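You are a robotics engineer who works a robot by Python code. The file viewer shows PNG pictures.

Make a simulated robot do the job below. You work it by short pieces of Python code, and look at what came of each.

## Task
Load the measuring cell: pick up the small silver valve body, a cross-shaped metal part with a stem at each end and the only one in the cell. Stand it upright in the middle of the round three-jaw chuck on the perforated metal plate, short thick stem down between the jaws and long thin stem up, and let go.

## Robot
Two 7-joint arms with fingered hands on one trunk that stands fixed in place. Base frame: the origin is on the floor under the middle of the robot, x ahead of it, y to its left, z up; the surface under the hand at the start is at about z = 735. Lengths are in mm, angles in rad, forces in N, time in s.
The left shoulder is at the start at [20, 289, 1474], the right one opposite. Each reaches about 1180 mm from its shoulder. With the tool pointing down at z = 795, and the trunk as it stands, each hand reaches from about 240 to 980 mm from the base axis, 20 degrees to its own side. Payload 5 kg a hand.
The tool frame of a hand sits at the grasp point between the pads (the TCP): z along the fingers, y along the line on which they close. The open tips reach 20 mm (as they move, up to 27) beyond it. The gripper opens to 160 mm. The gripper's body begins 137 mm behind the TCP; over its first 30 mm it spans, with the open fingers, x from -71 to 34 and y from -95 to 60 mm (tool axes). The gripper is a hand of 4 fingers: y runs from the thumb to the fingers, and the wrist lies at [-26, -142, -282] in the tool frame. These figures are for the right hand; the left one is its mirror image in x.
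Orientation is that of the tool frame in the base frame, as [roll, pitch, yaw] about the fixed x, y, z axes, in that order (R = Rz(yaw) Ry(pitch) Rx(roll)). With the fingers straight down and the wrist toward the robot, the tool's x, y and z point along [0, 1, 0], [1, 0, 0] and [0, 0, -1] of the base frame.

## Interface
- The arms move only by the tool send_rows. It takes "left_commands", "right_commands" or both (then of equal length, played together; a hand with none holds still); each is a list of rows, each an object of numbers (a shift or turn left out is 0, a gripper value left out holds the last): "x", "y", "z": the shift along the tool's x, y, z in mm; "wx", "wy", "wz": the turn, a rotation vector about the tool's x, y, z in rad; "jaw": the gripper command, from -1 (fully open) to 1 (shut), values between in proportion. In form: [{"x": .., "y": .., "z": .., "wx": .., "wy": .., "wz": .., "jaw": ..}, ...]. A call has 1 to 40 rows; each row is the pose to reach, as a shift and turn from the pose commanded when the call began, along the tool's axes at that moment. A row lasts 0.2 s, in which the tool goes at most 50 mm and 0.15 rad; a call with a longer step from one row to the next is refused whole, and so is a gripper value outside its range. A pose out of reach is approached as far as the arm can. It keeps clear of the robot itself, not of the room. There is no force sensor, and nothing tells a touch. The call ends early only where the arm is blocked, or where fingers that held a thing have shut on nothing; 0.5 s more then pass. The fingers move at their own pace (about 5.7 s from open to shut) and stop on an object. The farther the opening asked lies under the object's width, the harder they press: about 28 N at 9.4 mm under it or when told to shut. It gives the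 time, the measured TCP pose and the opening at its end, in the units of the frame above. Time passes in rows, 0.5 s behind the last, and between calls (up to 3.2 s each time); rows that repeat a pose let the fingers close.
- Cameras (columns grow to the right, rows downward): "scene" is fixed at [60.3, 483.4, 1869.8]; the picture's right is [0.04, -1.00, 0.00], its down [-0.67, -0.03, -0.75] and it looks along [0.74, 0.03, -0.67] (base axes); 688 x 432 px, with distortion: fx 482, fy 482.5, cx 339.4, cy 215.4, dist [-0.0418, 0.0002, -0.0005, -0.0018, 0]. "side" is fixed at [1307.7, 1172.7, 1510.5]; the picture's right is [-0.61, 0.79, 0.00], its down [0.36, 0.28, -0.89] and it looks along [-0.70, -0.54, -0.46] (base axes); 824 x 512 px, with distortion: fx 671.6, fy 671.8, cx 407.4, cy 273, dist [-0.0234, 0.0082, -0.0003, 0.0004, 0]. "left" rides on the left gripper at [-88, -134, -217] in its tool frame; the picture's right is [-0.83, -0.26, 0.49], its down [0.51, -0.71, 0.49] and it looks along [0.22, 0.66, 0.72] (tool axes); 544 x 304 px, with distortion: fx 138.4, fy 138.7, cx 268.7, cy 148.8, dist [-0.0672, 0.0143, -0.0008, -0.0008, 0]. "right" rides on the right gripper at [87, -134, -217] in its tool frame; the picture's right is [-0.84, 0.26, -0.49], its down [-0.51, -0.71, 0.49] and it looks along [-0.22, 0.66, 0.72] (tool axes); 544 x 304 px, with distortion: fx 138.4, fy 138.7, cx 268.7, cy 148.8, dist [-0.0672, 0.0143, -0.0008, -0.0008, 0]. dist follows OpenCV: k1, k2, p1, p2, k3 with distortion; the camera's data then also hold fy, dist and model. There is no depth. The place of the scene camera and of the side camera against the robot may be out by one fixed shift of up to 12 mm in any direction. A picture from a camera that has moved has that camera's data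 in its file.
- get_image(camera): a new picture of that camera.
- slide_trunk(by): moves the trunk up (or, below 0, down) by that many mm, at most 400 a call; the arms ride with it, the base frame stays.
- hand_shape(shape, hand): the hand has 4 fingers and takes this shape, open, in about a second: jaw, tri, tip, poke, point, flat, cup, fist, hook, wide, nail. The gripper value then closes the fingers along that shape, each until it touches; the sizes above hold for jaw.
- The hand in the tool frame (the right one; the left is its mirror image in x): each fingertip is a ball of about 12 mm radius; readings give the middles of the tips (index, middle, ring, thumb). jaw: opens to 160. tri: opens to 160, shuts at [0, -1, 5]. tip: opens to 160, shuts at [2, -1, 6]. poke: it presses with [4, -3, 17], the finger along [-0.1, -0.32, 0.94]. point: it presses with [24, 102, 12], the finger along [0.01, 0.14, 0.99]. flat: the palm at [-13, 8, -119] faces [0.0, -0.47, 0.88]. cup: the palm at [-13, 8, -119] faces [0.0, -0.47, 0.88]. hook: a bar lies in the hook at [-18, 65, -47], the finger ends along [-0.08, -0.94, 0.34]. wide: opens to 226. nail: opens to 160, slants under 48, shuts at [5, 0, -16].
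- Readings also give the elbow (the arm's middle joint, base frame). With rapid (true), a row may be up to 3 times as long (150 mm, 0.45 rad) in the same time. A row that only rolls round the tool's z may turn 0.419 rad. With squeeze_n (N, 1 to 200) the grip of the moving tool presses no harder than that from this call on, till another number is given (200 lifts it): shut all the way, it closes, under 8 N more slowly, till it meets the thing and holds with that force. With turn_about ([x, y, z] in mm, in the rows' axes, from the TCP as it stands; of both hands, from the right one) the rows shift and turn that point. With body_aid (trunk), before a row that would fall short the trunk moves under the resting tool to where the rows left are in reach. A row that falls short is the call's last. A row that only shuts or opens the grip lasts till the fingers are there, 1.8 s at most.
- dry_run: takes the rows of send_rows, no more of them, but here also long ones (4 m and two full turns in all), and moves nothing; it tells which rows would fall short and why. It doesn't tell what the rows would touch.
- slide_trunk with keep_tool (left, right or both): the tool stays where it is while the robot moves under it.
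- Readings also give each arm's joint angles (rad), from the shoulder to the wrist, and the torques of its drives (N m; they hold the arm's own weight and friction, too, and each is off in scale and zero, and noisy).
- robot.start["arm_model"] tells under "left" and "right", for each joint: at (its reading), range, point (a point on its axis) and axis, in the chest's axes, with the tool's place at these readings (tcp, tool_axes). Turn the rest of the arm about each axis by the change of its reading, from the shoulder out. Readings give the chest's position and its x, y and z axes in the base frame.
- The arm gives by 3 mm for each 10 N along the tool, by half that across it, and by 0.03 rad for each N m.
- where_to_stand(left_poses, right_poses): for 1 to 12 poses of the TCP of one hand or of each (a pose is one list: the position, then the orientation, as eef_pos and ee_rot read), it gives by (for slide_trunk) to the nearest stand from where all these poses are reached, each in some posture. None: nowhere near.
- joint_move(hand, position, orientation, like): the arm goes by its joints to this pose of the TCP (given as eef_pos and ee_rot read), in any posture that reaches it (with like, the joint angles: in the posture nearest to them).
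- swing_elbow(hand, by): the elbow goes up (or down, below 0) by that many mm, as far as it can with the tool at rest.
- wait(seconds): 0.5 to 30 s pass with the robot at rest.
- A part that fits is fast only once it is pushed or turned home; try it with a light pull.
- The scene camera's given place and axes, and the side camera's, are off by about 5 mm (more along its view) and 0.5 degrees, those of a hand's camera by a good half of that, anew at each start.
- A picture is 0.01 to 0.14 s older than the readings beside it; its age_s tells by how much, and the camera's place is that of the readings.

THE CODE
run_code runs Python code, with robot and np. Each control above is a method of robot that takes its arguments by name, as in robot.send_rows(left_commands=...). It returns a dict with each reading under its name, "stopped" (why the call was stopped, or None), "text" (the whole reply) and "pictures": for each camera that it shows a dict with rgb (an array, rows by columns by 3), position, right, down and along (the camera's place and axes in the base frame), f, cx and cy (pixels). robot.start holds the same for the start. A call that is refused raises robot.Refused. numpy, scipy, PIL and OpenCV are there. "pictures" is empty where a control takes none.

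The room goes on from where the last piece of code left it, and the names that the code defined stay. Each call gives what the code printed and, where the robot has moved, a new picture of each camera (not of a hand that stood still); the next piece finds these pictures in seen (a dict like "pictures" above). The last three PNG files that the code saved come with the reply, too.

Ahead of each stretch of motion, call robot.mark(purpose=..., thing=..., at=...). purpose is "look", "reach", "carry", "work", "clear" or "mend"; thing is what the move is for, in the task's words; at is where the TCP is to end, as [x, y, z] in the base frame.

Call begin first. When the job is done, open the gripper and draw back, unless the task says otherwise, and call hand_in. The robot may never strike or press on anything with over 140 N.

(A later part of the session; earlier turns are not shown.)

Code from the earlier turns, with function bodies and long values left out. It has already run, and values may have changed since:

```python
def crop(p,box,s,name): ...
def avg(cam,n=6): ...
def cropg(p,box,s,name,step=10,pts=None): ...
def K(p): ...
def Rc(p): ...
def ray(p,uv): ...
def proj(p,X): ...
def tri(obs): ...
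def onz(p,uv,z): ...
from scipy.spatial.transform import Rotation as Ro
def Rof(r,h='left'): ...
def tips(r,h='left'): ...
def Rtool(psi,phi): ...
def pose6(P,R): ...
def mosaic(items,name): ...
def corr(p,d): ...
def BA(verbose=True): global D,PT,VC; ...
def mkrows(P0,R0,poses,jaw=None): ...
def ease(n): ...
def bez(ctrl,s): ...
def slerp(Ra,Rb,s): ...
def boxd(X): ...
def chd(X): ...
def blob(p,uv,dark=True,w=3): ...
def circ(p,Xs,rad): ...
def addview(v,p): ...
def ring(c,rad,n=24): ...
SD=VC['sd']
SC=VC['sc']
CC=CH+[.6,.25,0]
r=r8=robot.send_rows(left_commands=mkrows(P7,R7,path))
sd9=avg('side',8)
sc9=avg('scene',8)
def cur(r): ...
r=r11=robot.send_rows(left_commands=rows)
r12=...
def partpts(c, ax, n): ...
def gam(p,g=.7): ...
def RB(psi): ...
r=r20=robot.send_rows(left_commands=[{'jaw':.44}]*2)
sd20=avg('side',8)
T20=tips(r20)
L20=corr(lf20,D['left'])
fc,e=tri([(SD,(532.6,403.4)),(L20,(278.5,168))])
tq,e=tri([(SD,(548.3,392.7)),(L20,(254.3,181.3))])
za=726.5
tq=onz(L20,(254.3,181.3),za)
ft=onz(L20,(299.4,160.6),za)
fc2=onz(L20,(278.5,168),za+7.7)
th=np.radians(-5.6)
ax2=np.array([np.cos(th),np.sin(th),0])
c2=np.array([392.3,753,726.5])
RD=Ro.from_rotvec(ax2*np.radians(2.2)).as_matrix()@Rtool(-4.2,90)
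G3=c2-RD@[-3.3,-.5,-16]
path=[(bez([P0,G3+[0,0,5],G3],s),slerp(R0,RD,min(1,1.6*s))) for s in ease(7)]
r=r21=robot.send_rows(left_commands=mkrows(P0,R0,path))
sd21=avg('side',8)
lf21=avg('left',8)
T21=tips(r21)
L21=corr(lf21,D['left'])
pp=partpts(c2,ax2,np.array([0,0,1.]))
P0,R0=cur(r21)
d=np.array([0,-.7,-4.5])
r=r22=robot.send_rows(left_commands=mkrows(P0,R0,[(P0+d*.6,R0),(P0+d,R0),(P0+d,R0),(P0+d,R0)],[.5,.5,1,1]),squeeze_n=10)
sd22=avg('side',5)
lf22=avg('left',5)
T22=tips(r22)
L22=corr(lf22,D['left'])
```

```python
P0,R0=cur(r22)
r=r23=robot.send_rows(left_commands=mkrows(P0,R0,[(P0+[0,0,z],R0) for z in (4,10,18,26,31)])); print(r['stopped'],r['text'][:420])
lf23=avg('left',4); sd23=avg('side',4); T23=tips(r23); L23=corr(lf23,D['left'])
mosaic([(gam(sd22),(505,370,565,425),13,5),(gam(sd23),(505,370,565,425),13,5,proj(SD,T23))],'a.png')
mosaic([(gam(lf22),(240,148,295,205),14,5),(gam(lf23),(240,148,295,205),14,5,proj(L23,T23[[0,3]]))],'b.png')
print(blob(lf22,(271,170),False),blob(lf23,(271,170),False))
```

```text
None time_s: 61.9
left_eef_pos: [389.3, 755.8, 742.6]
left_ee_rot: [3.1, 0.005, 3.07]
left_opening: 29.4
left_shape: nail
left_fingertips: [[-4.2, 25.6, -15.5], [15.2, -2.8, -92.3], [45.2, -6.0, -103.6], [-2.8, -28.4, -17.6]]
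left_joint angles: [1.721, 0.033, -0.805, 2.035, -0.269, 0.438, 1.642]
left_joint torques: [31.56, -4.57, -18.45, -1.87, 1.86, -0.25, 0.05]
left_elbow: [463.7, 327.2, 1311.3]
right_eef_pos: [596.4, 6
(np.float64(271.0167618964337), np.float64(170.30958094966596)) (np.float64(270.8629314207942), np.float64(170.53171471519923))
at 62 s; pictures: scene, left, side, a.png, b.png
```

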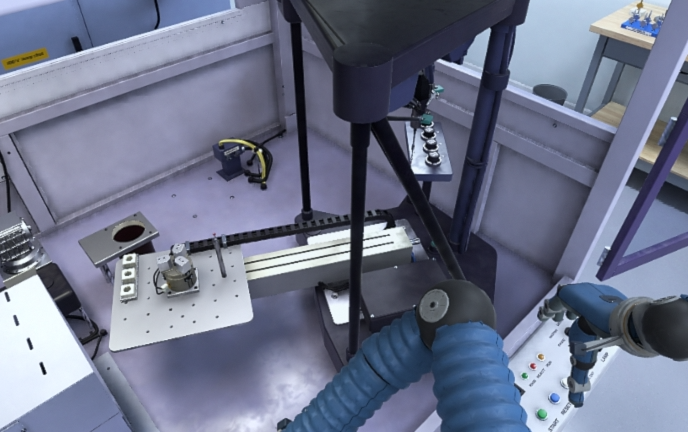

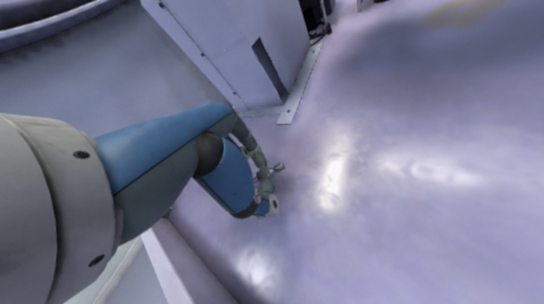

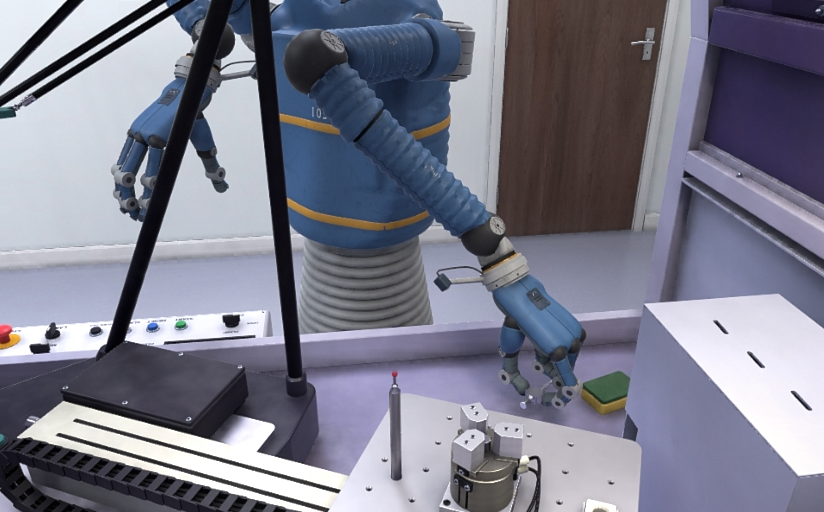

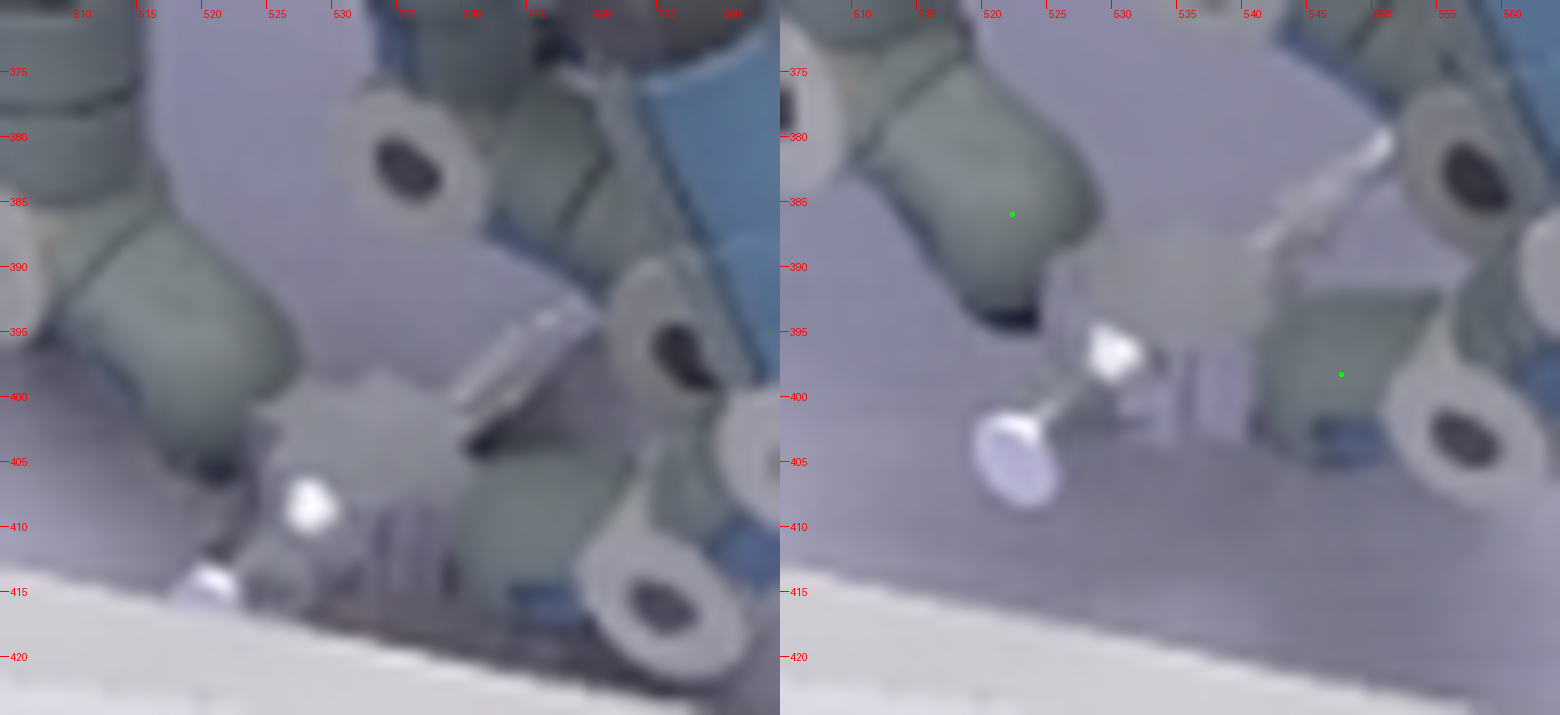

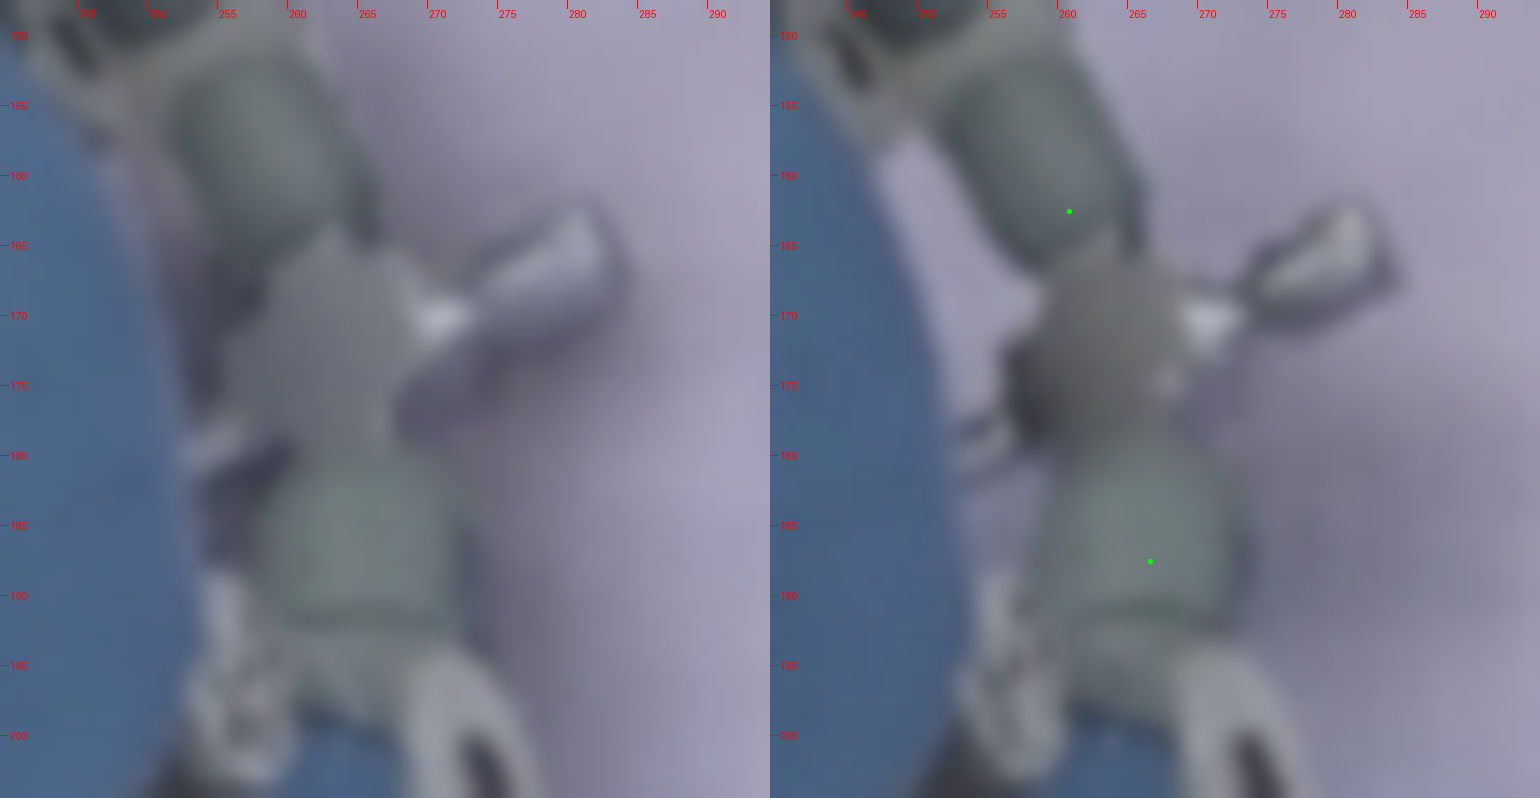

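```python
P11,R11=cur(r11)
def ontool(p,uv,P,R,x):
    o,d=ray(p,uv); o=R.T@(o-P); d=R.T@d; return o+d*(x-o[0])/d[0]
for n,uv,x in [('PIP',(558,221.3),-22),('PIPedge',(568.6,222),-22),('DIP',(537.7,246.6),-19),('ball',(517.6,252),-5),('tball',(477,246.3),-2.5),('tIP',(450.5,234.3),-18)]: print(n,ontool(SD,uv,P11,R11,x))
P12,R12=cur(r12)
def intool(p,P,R):
    q=dict(p);q['position']=R.T@(p['position']-P)
    for k in('right','down','along'): q[k]=R.T@p[k]
    return q
print('PIP face',tri([(intool(SD,P11,R11),(558,221.3)),(intool(SD,P12,R12),(607.3,369.8))]))
print('DIP face',tri([(intool(SD,P11,R11),(537.7,246.6)),(intool(SD,P12,R12),(593.5,381.4))]))
print('tIP face',tri([(intool(SD,P11,R11),(450.5,234.3)),(intool(SD,P12,R12),(533.9,356.2))]))
print('box',PT['box'],'probe',PT['probe'],'chuck',CC)
P23,R23=cur(r23)
ft,e=tri([(SD,(522.7,404.9)),(L23,(282.7,165.3))]);print('foot',ft,e,R23.T@(ft-P23))
print('centre',R23.T@(c2-np.array(r22['left_eef_pos'])))
P8,R8=cur(r8)
wp=lambda P,R:P+R@[26,-142,-282]
cropg(sd9,(350,60,600,400),3,'a.png',20,np.vstack([circ(SD,[wp(P8,R8)],[40]),proj(SD,P8+R8@[-88,-134,-217])]))
cropg(sd20,(425,170,610,420),4,'b.png',20,np.vstack([circ(SD,[wp(*cur(r20))],[40]),proj(SD,L20['position'])]))
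cropg(sc9,(110,130,330,300),5,'c.png',20,circ(SC,[wp(P8,R8)],[40]))
```

```text
PIP [-22.    72.36 -56.39]
PIPedge [-22.    85.36 -56.8 ]
DIP [-19.    51.32 -21.99]
ball [ -5.    26.18 -15.47]
tball [ -2.5  -27.17 -17.78]
tIP [-18.   -61.41 -26.34]
PIP face (array([-19.9 ,  72.24, -56.99]), [0.1, 0.1])
DIP face (array([-16.81,  51.3 , -22.48]), [0.1, 0.1])
tIP face (array([-14.6 , -62.12, -27.18]), [0.1, 0.1])
box [ 506.09  947.73 1061.79] probe [ 853.03  800.08 1086.16] chuck [ 823.3   896.27 1043.72]
foot [430.75 750.86 753.59] [0.8, 0.8] [-41.75  -1.51 -10.86]
centre [ -3.3   -1.54 -10.46]
at 62 s; pictures: a.png, b.png, c.png
```

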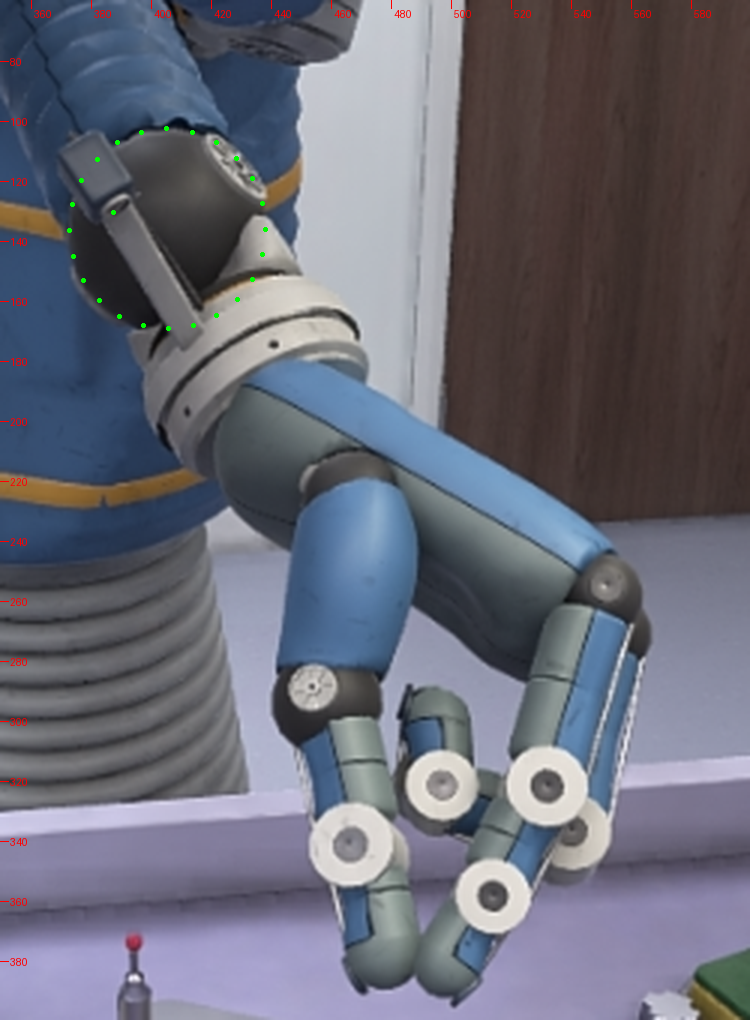

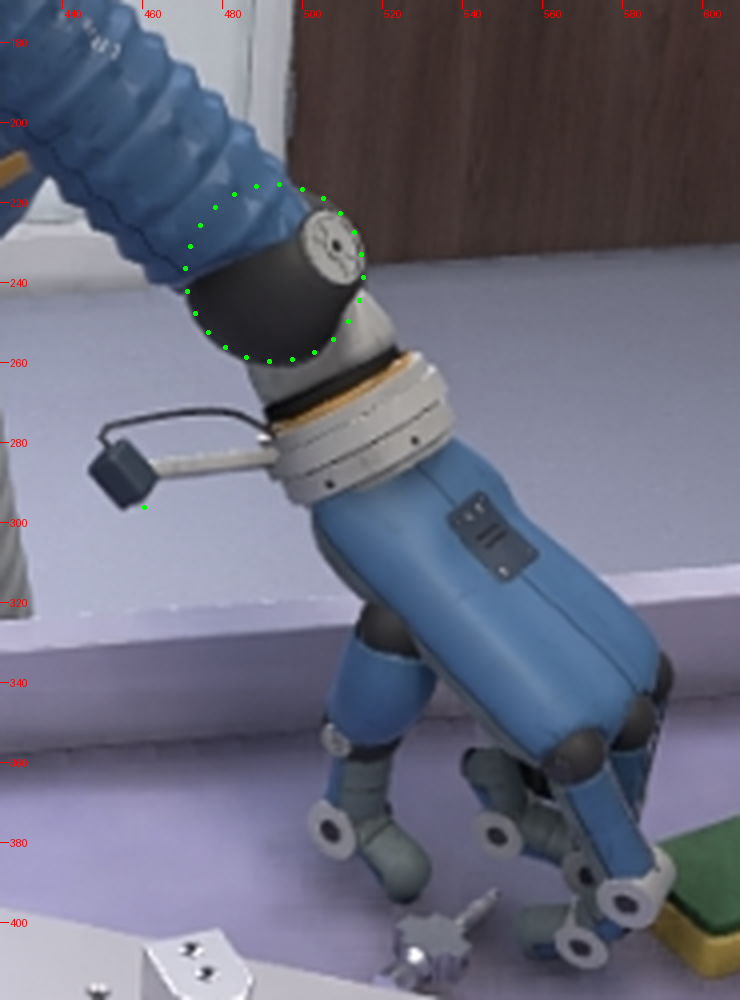

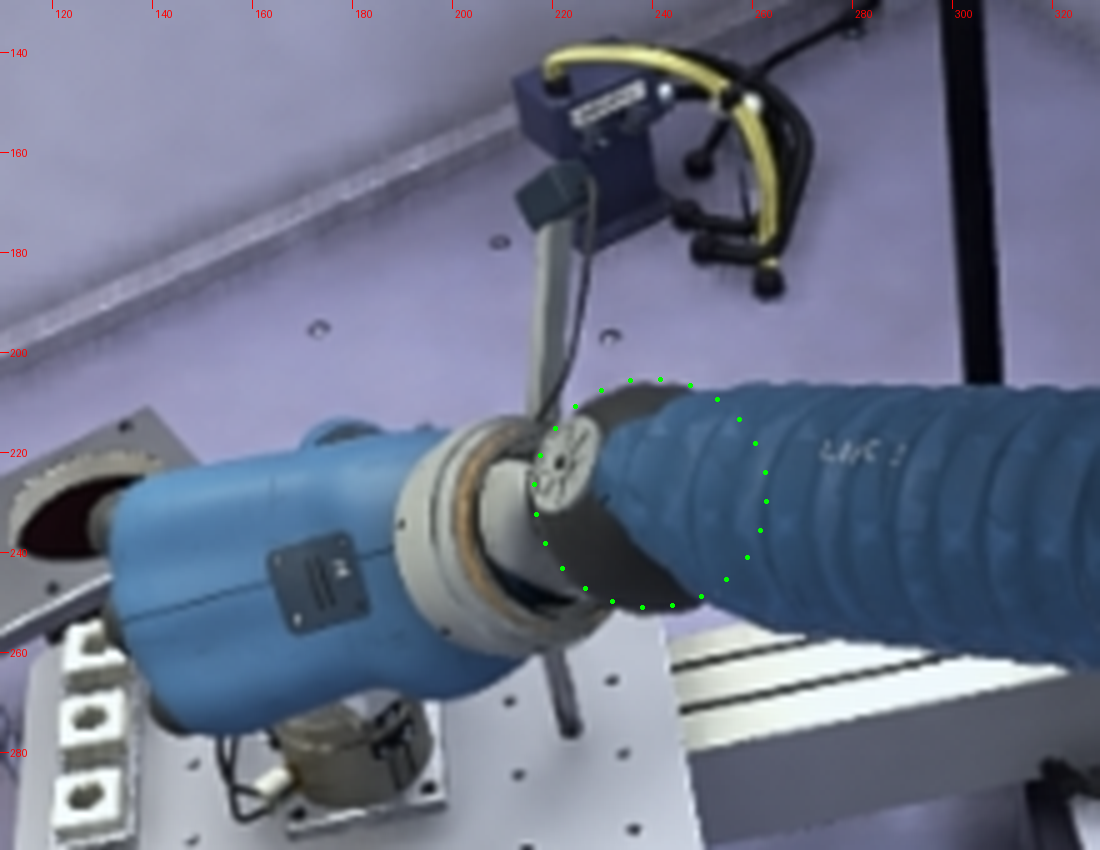

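```python
def seg(a,b,r1,r2,n=6): return [list(np.array(a)*(1-t)+np.array(b)*t)+[r1*(1-t)+r2*t] for t in np.linspace(0,1,n)]
HS=np.array(seg([-4,26,-15],[-5,52,-22],13,14)+seg([-5,52,-22],[-7,73,-57],14,15)+seg([-7,73,-57],[-10,50,-125],15,16)
 +seg([-3,-28,-18],[-2,-63,-27],13,16)+seg([-2,-63,-27],[-8,-70,-80],16,20)+seg([-8,-70,-80],[-15,-45,-150],20,24)
 +seg([16,0,-50],[18,55,-48],15,16)+seg([46,0,-58],[48,55,-55],15,16)+seg([48,55,-55],[52,45,-130],16,24)
 +seg([25,40,-135],[26,-100,-228],40,48)+seg([26,-100,-228],[26,-142,-282],48,41)+seg([-10,-105,-230],[-91,-143,-227],15,24))
PS=np.array(seg([-35,-1.5,-10.7],[50,-1.5,-10.5],7,5,8))
def sdist(X):
    o={}
    n=(X[:,:2]-[506,947.7])@[.704,-.71]; a=-(X[:,:2]-[506,947.7])@[.71,.704]; o['box']=np.linalg.norm(np.maximum(np.c_[n,a,X[:,2]-1063],0),axis=1)
    s=(X[:,:2]-[283,596])@[.705,.71]; o['sill']=np.linalg.norm(np.maximum(np.c_[s,X[:,2]-790],0),axis=1)
    f=-(X[:,:2]-[672,860])@[.95,.31]; l=np.abs((X[:,:2]-[672,860])@[-.31,.95])-165; o['plate']=np.linalg.norm(np.maximum(np.c_[f-15,l,X[:,2]-941],0),axis=1)
    o['chuck']=np.linalg.norm(np.maximum(np.c_[np.linalg.norm(X[:,:2]-CC[:2],axis=1)-43,X[:,2]-1044],0),axis=1)
    o['styl']=np.linalg.norm(np.maximum(np.c_[np.linalg.norm(X[:,:2]-[853,800],axis=1)-5.5,X[:,2]-1089],0),axis=1)
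    o['strut']=np.linalg.norm(X[:,:2]-[708,470],axis=1)-15
    return o
def clear(path):
    res={}
    for P,R in path:
        for nm,A in(('hand',HS),('part',PS)):
            for k,v in sdist(P+A[:,:3]@R.T).items(): res[nm,k]=min(res.get((nm,k),1e9),round(float((v-A[:,3]).min())))
    return res
foot_t=np.array([-41.7,-1.5,-10.8]); cen_t=np.array([-3.3,-1.0,-10.5])
a_t=R23.T@np.array([np.cos(np.radians(-6)),np.sin(np.radians(-6)),0]); print(a_t)
R1=RB(28); R1=Ro.from_rotvec(np.cross(R1@a_t,[0,0,-1])).as_matrix()@R1
HV=CC+[0,0,13]-R1@foot_t; print(HV)
N=40; t=np.arange(1,N+1)/N
def trap(t,a=.18): return np.where(t<a,t*t/(2*a),np.where(t>1-a,(1-a)-(1-t)**2/(2*a),t-a/2))/(1-a)
sp=trap(t,.25); sr=trap(np.clip((t-.04)/.88,0,1),.2)
path=[(bez([P23,P23+[20,0,230],[560,720,1120],HV+[-70,-70,45],HV],a),slerp(R23,R1,b)) for a,b in zip(sp,sr)]
print(clear(path)); print(clear([(HV-[0,0,30],R1)]))
print(np.array([np.linalg.norm(wp(P,R)-[20,289,1274]) for P,R in path]).round())
rows=mkrows(P23,R23,path)
print(max(np.linalg.norm(Ro.from_matrix(a[1].T@b[1]).as_rotvec()) for a,b in zip(path,path[1:])),max(np.linalg.norm(a[0]-b[0]) for a,b in zip(path,path[1:])))
print(robot.dry_run(left_commands=rows)['text'])
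print(robot.dry_run(left_commands=mkrows(P23,R23,path[1::2]+[(HV-[0,0,32],R1)]))['text'])
```

```text
[-1.   -0.03  0.  ]
[ 833.02  901.31 1098.41]
{('hand', 'box'): 38, ('hand', 'sill'): 121, ('hand', 'plate'): 68, ('hand', 'chuck'): 36, ('hand', 'styl'): 16, ('hand', 'strut'): 183, ('part', 'box'): 158, ('part', 'sill'): 149, ('part', 'plate'): 115, ('part', 'chuck'): 12, ('part', 'styl'): 77, ('part', 'strut'): 271}
{('hand', 'box'): 19, ('hand', 'sill'): 441, ('hand', 'plate'): 51, ('hand', 'chuck'): 6, ('hand', 'styl'): 16, ('hand', 'strut'): 279, ('part', 'box'): 253, ('part', 'sill'): 635, ('part', 'plate'): 85, ('part', 'chuck'): -7, ('part', 'styl'): 88, ('part', 'strut'): 420}
[523. 521. 517. 510. 502. 492. 480. 467. 455. 443. 434. 427. 422. 420.
 420. 422. 426. 433. 442. 453. 466. 482. 500. 519. 541. 565. 590. 617.
 645. 674. 702. 726. 747. 764. 777. 786. 792. 796. 798. 799.]
0.09575153204589745 26.568782683271024
every row is in reach
left fingertips at the last pose, as now bent (base frame): [[831.0, 869.0, 1095.0], [750.0, 859.0, 1115.0], [738.0, 857.0, 1145.0], [804.0, 916.0, 1096.0]]
every row is in reach
left fingertips at the last pose, as now bent (base frame): [[831.0, 869.0, 1063.0], [750.0, 859.0, 1083.0], [738.0, 857.0, 1113.0], [804.0, 916.0, 1064.0]]
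at 62 s; pictures: scene, side
```

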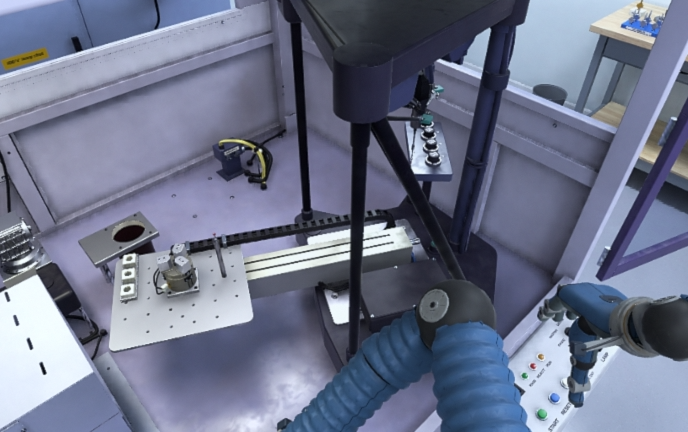

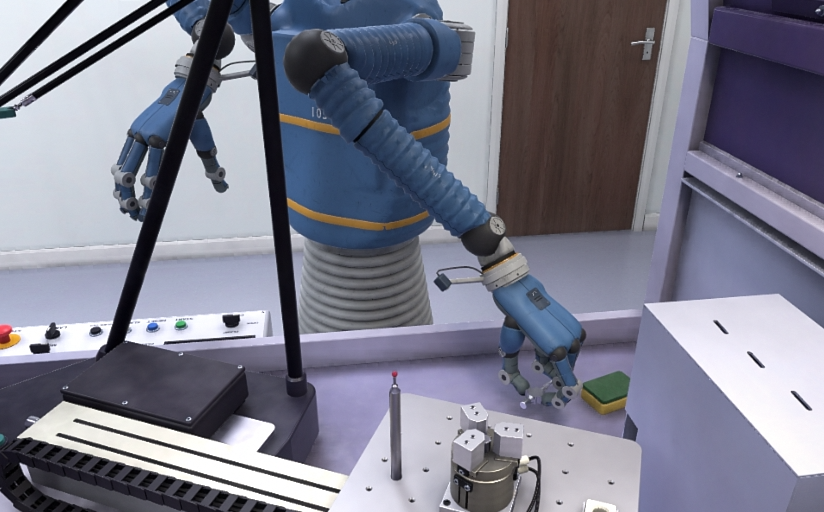

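```python
robot.mark(purpose='carry',thing='small silver valve body',at=(HV-[0,0,30]).tolist())
def cp(t):
    t=np.array(t);return (bez([P23,P23+[20,0,230],[560,720,1120],HV+[-70,-70,45],HV],float(trap(t,.25))),slerp(R23,R1,float(trap(np.clip((t-.04)/.88,0,1),.2))))
TT=.71; n=31; u=np.arange(1,n+1)/n; a_=.25
tt=TT*np.where(u>1-a_,(1-a_/2)-(1-u)**2/(2*a_),u)/(1-a_/2)
rows=mkrows(P23,R23,[cp(x) for x in tt])
r=r24=robot.send_rows(left_commands=rows); print(r['stopped'],r['text'][:420],cp(TT)[0])
lf24=avg('left',4); sd24=avg('side',4); sc24=avg('scene',5); T24=tips(r24); L24=corr(lf24,D['left']); P24,R24=cur(r24)
ppt=partpts(cen_t,np.array([-1,-.015,0]),np.array([0,0,-1.]))
c=proj(SD,P24)[0].astype(int); d=proj(SC,P24)[0].astype(int)
mosaic([(sd24,(c[0]-45,c[1]-60,c[0]+45,c[1]+45),8,10),(sd24,(c[0]-45,c[1]-60,c[0]+45,c[1]+45),8,10,proj(SD,P24+ppt@R24.T))],'a.png')
mosaic([(gam(lf23),(240,148,295,205),14,5),(gam(lf24),(240,148,295,205),14,5)],'b.png')
mosaic([(sc24,(d[0]-30,d[1]-30,d[0]+30,d[1]+30),12,10),(sc24,(d[0]-30,d[1]-30,d[0]+30,d[1]+30),12,10,proj(SC,P24+ppt@R24.T))],'c.png')
```

```text
None time_s: 70.1
left_eef_pos: [740.8, 832.6, 1116.6]
left_ee_rot: [1.989, -1.198, 1.97]
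left_opening: 29.4
left_shape: nail
left_fingertips: [[-4.2, 25.6, -15.5], [15.2, -2.8, -92.3], [45.2, -6.0, -103.6], [-3.6, -27.8, -18.4]]
left_joint angles: [1.751, 0.098, -1.1, 1.712, -0.035, 1.595, -0.141]
left_joint torques: [39.51, -6.29, -19.13, -8.31, 5.1, 2.36, 0.26]
left_elbow: [459.3, 361.5, 1335.9]
right_eef_pos: [596.4,  [ 740.43  834.87 1116.  ]
at 70 s; pictures: scene, left, side, a.png, b.png, c.png
```

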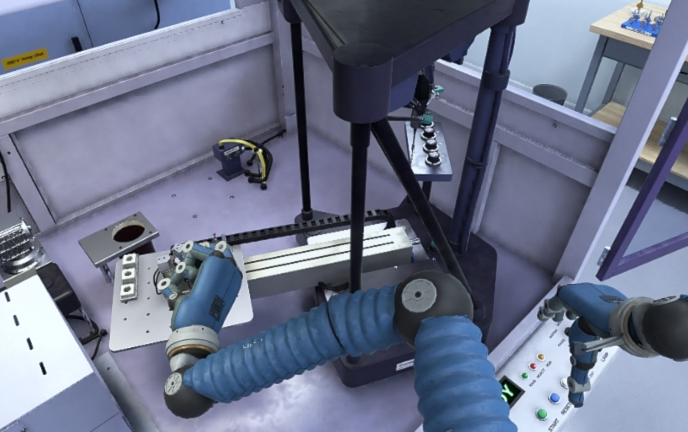

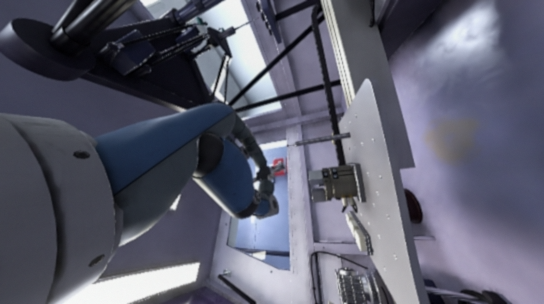

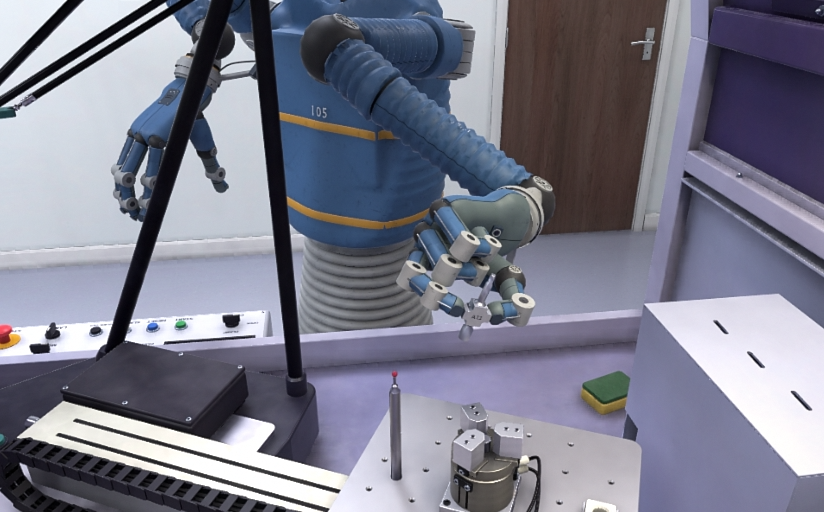

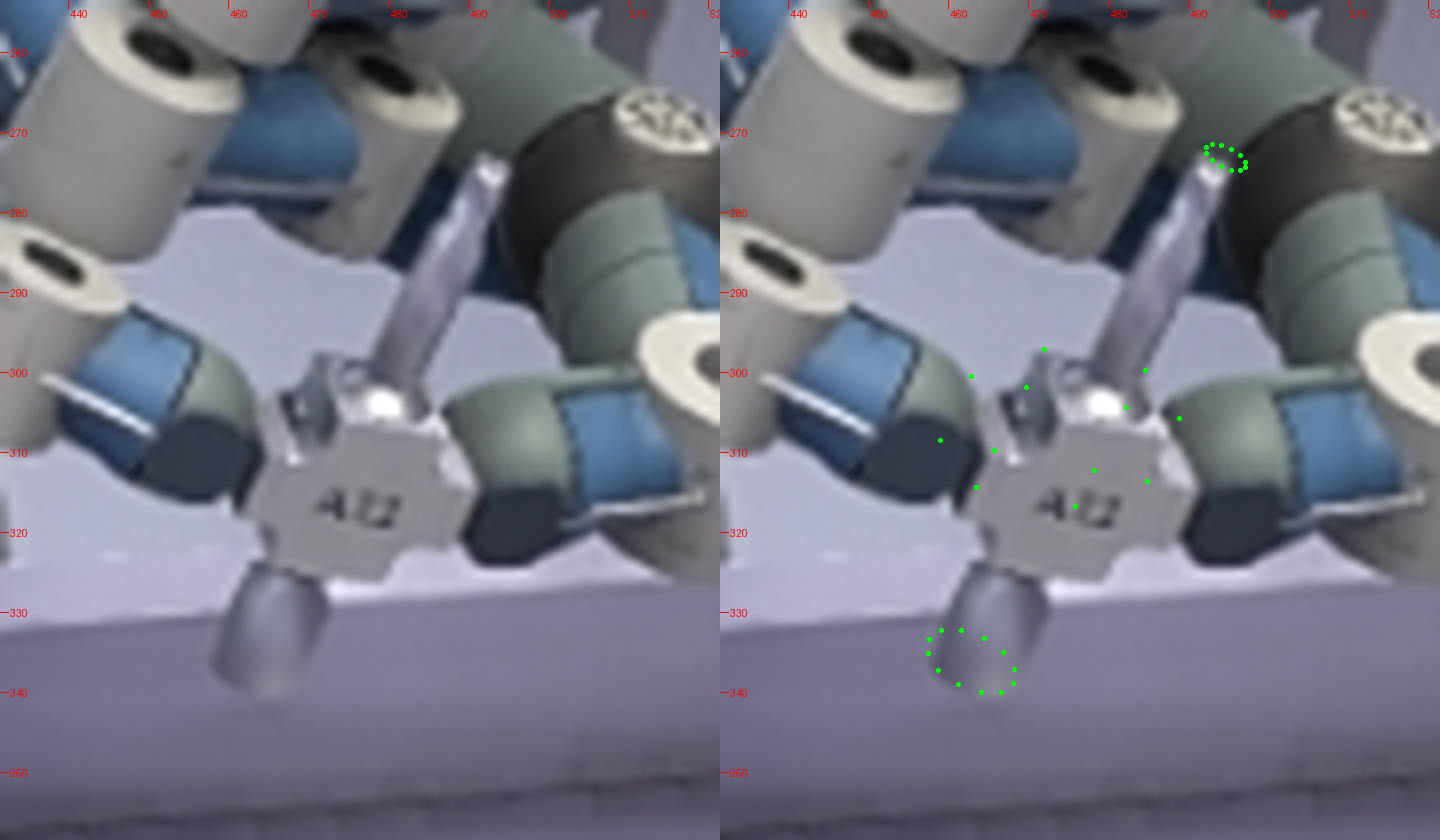

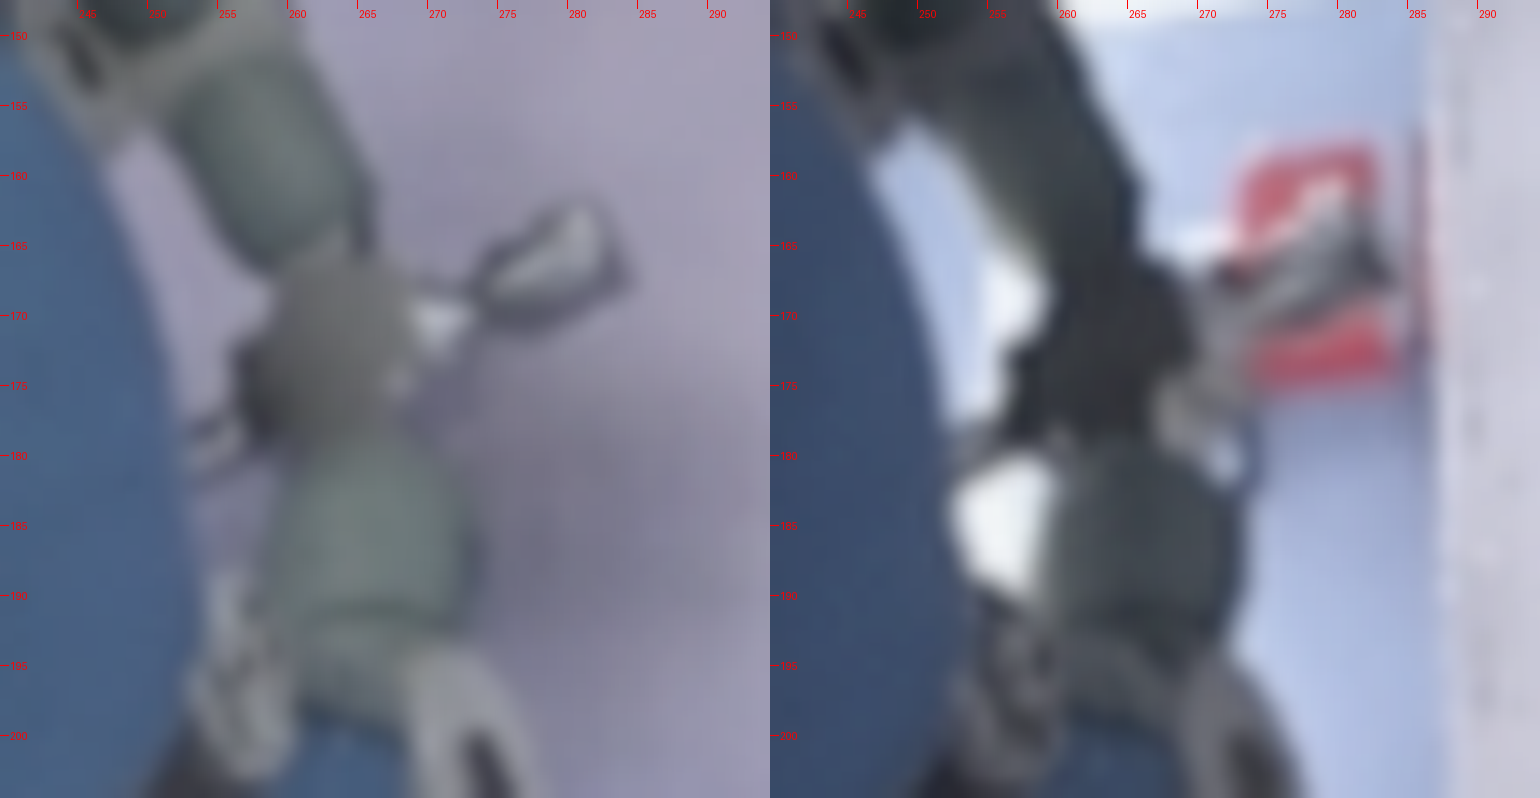

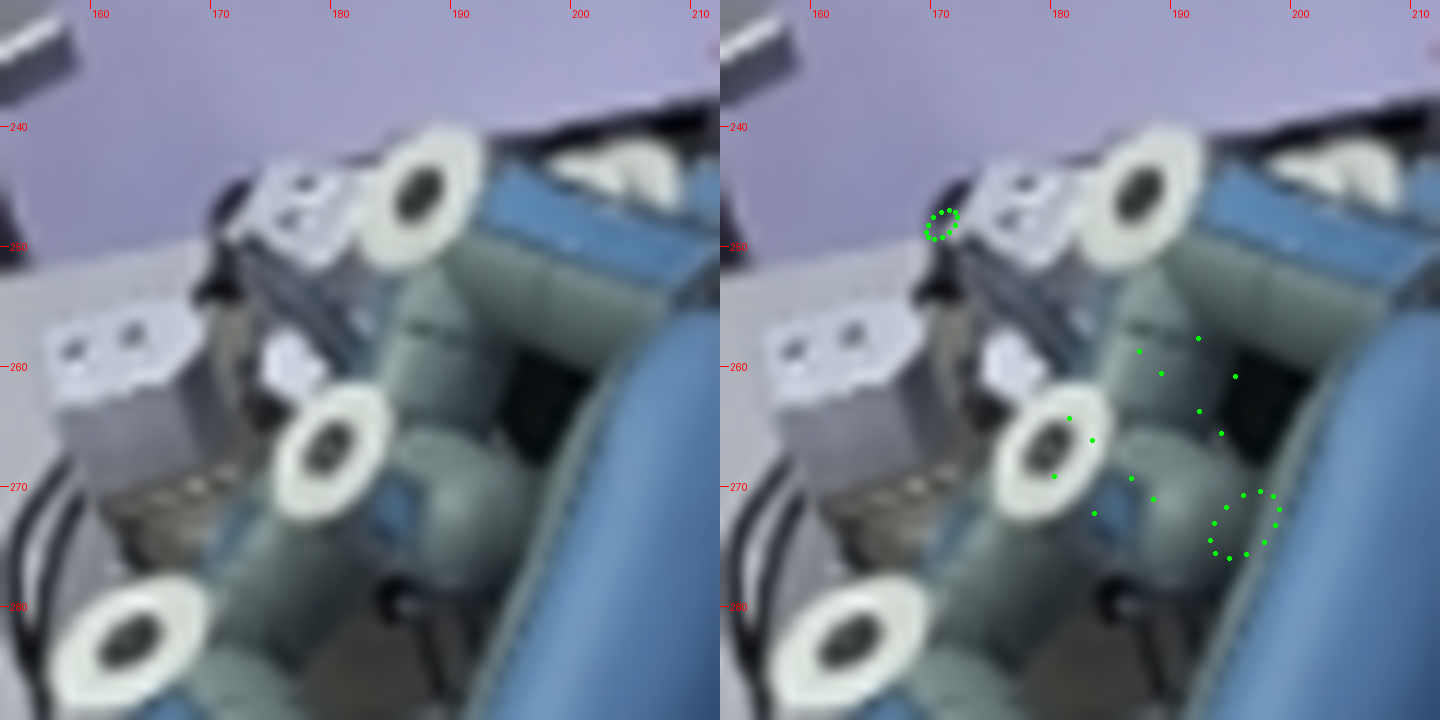

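```python
tq,e=tri([(SD,(492.8,274.3)),(SC,(171.5,249.5))]); tq_t=R24.T@(tq-P24); print(tq_t,e)
fq,e=tri([(SD,(463.2,336.8)),(L24,(282.4,164.8))]); fq_t=R24.T@(fq-P24); print(fq_t,e)
f3,e=tri([(intool(SD,P24,R24),(463.2,336.8)),(intool(L24,P24,R24),(282.4,164.8)),(intool(SD,P23,R23),(522.7,404.9))]);print(f3,e)
a_t=fq_t-tq_t; print(np.linalg.norm(a_t)); a_t/=np.linalg.norm(a_t); print(a_t*100)
```

```text
[ 49.42  -0.38 -11.9 ] [1.0, 1.0]
[-39.3    0.06  -6.04] [0.1, 0.1]
[-41.01  -2.18  -9.41] [0.9, 0.9, 0.5]
88.91775775420406
[-99.78   0.49   6.59]
at 70 s; pictures: none, as the robot has not moved
```

```python
foot_t=np.array([-41.2,-1.8,-10.]); a_t=np.array([-1,-.017,.012]);a_t/=np.linalg.norm(a_t)
R1=RB(28.5); R1=Ro.from_rotvec(np.cross(R1@a_t,[0,0,-1])).as_matrix()@R1
HV=CC+[0,0,9]-R1@foot_t; print(HV)
path=[(bez([P24,P24+[45,35,12],HV+[-10,-8,22],HV],s),slerp(R24,R1,min(1,s*1.05))) for s in ease(14)]
print(clear(path),clear([(HV-[0,0,26],R1)]))
rows=mkrows(P24,R24,path); dr=robot.dry_run(left_commands=rows)['text'];print(dr)
cl=clear(path)
if dr.startswith('every') and min(v for k,v in cl.items() if k[0]=='hand')>=14:
    r=r25=robot.send_rows(left_commands=rows); print(r['stopped'],r['text'][:420])
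    lf25=avg('left',8); sd25=avg('side',6); sc25=avg('scene',6); L25=corr(lf25,D['left']); P25,R25=cur(r25)
    print(P25+R25@foot_t-CC)
    axp=np.array([CC+[0,0,z] for z in (-17,0,9,30,60,101)])
    cropg(sd25,(440,330,540,460),8,'a.png',5,proj(SD,axp))
    mosaic([(gam(lf25),(255,130,325,195),11,5),(gam(lf25),(255,130,325,195),11,5,proj(L25,np.vstack([axp,PT['probe']])))],'b.png')
    mosaic([(sc25,(140,205,220,290),9,10),(sc25,(140,205,220,290),9,10,proj(SC,axp))],'c.png')
```

```text
[ 833.05  900.31 1093.83]
{('hand', 'box'): 40, ('hand', 'sill'): 314, ('hand', 'plate'): 69, ('hand', 'chuck'): 33, ('hand', 'styl'): 15, ('hand', 'strut'): 200, ('part', 'box'): 245, ('part', 'sill'): 555, ('part', 'plate'): 111, ('part', 'chuck'): 8, ('part', 'styl'): 76, ('part', 'strut'): 325} {('hand', 'box'): 25, ('hand', 'sill'): 441, ('hand', 'plate'): 54, ('hand', 'chuck'): 7, ('hand', 'styl'): 15, ('hand', 'strut'): 277, ('part', 'box'): 253, ('part', 'sill'): 634, ('part', 'plate'): 85, ('part', 'chuck'): -7, ('part', 'styl'): 88, ('part', 'strut'): 419}
every row is in reach
left fingertips at the last pose, as now bent (base frame): [[831.0, 870.0, 1090.0], [751.0, 860.0, 1110.0], [739.0, 857.0, 1140.0], [804.0, 917.0, 1091.0]]
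None time_s: 73.6
left_eef_pos: [834.5, 900.5, 1094.4]
left_ee_rot: [1.936, -1.551, 1.701]
left_opening: 29.4
left_shape: nail
left_fingertips: [[-4.2, 25.6, -15.5], [15.2, -2.8, -92.3], [45.2, -6.0, -103.6], [-3.6, -27.8, -18.4]]
left_joint angles: [1.52, 0.419, -1.241, 1.012, -0.115, 1.573, -0.274]
left_joint torques: [41.03, -1.17, -14.02, -5.87, 5.47, 1.28, 0.26]
left_elbow: [413.0, 499.6, 1242.9]
right_eef_pos: [596.
[1.65 0.25 9.52]
at 74 s; pictures: scene, left, side, a.png, b.png, c.png
```

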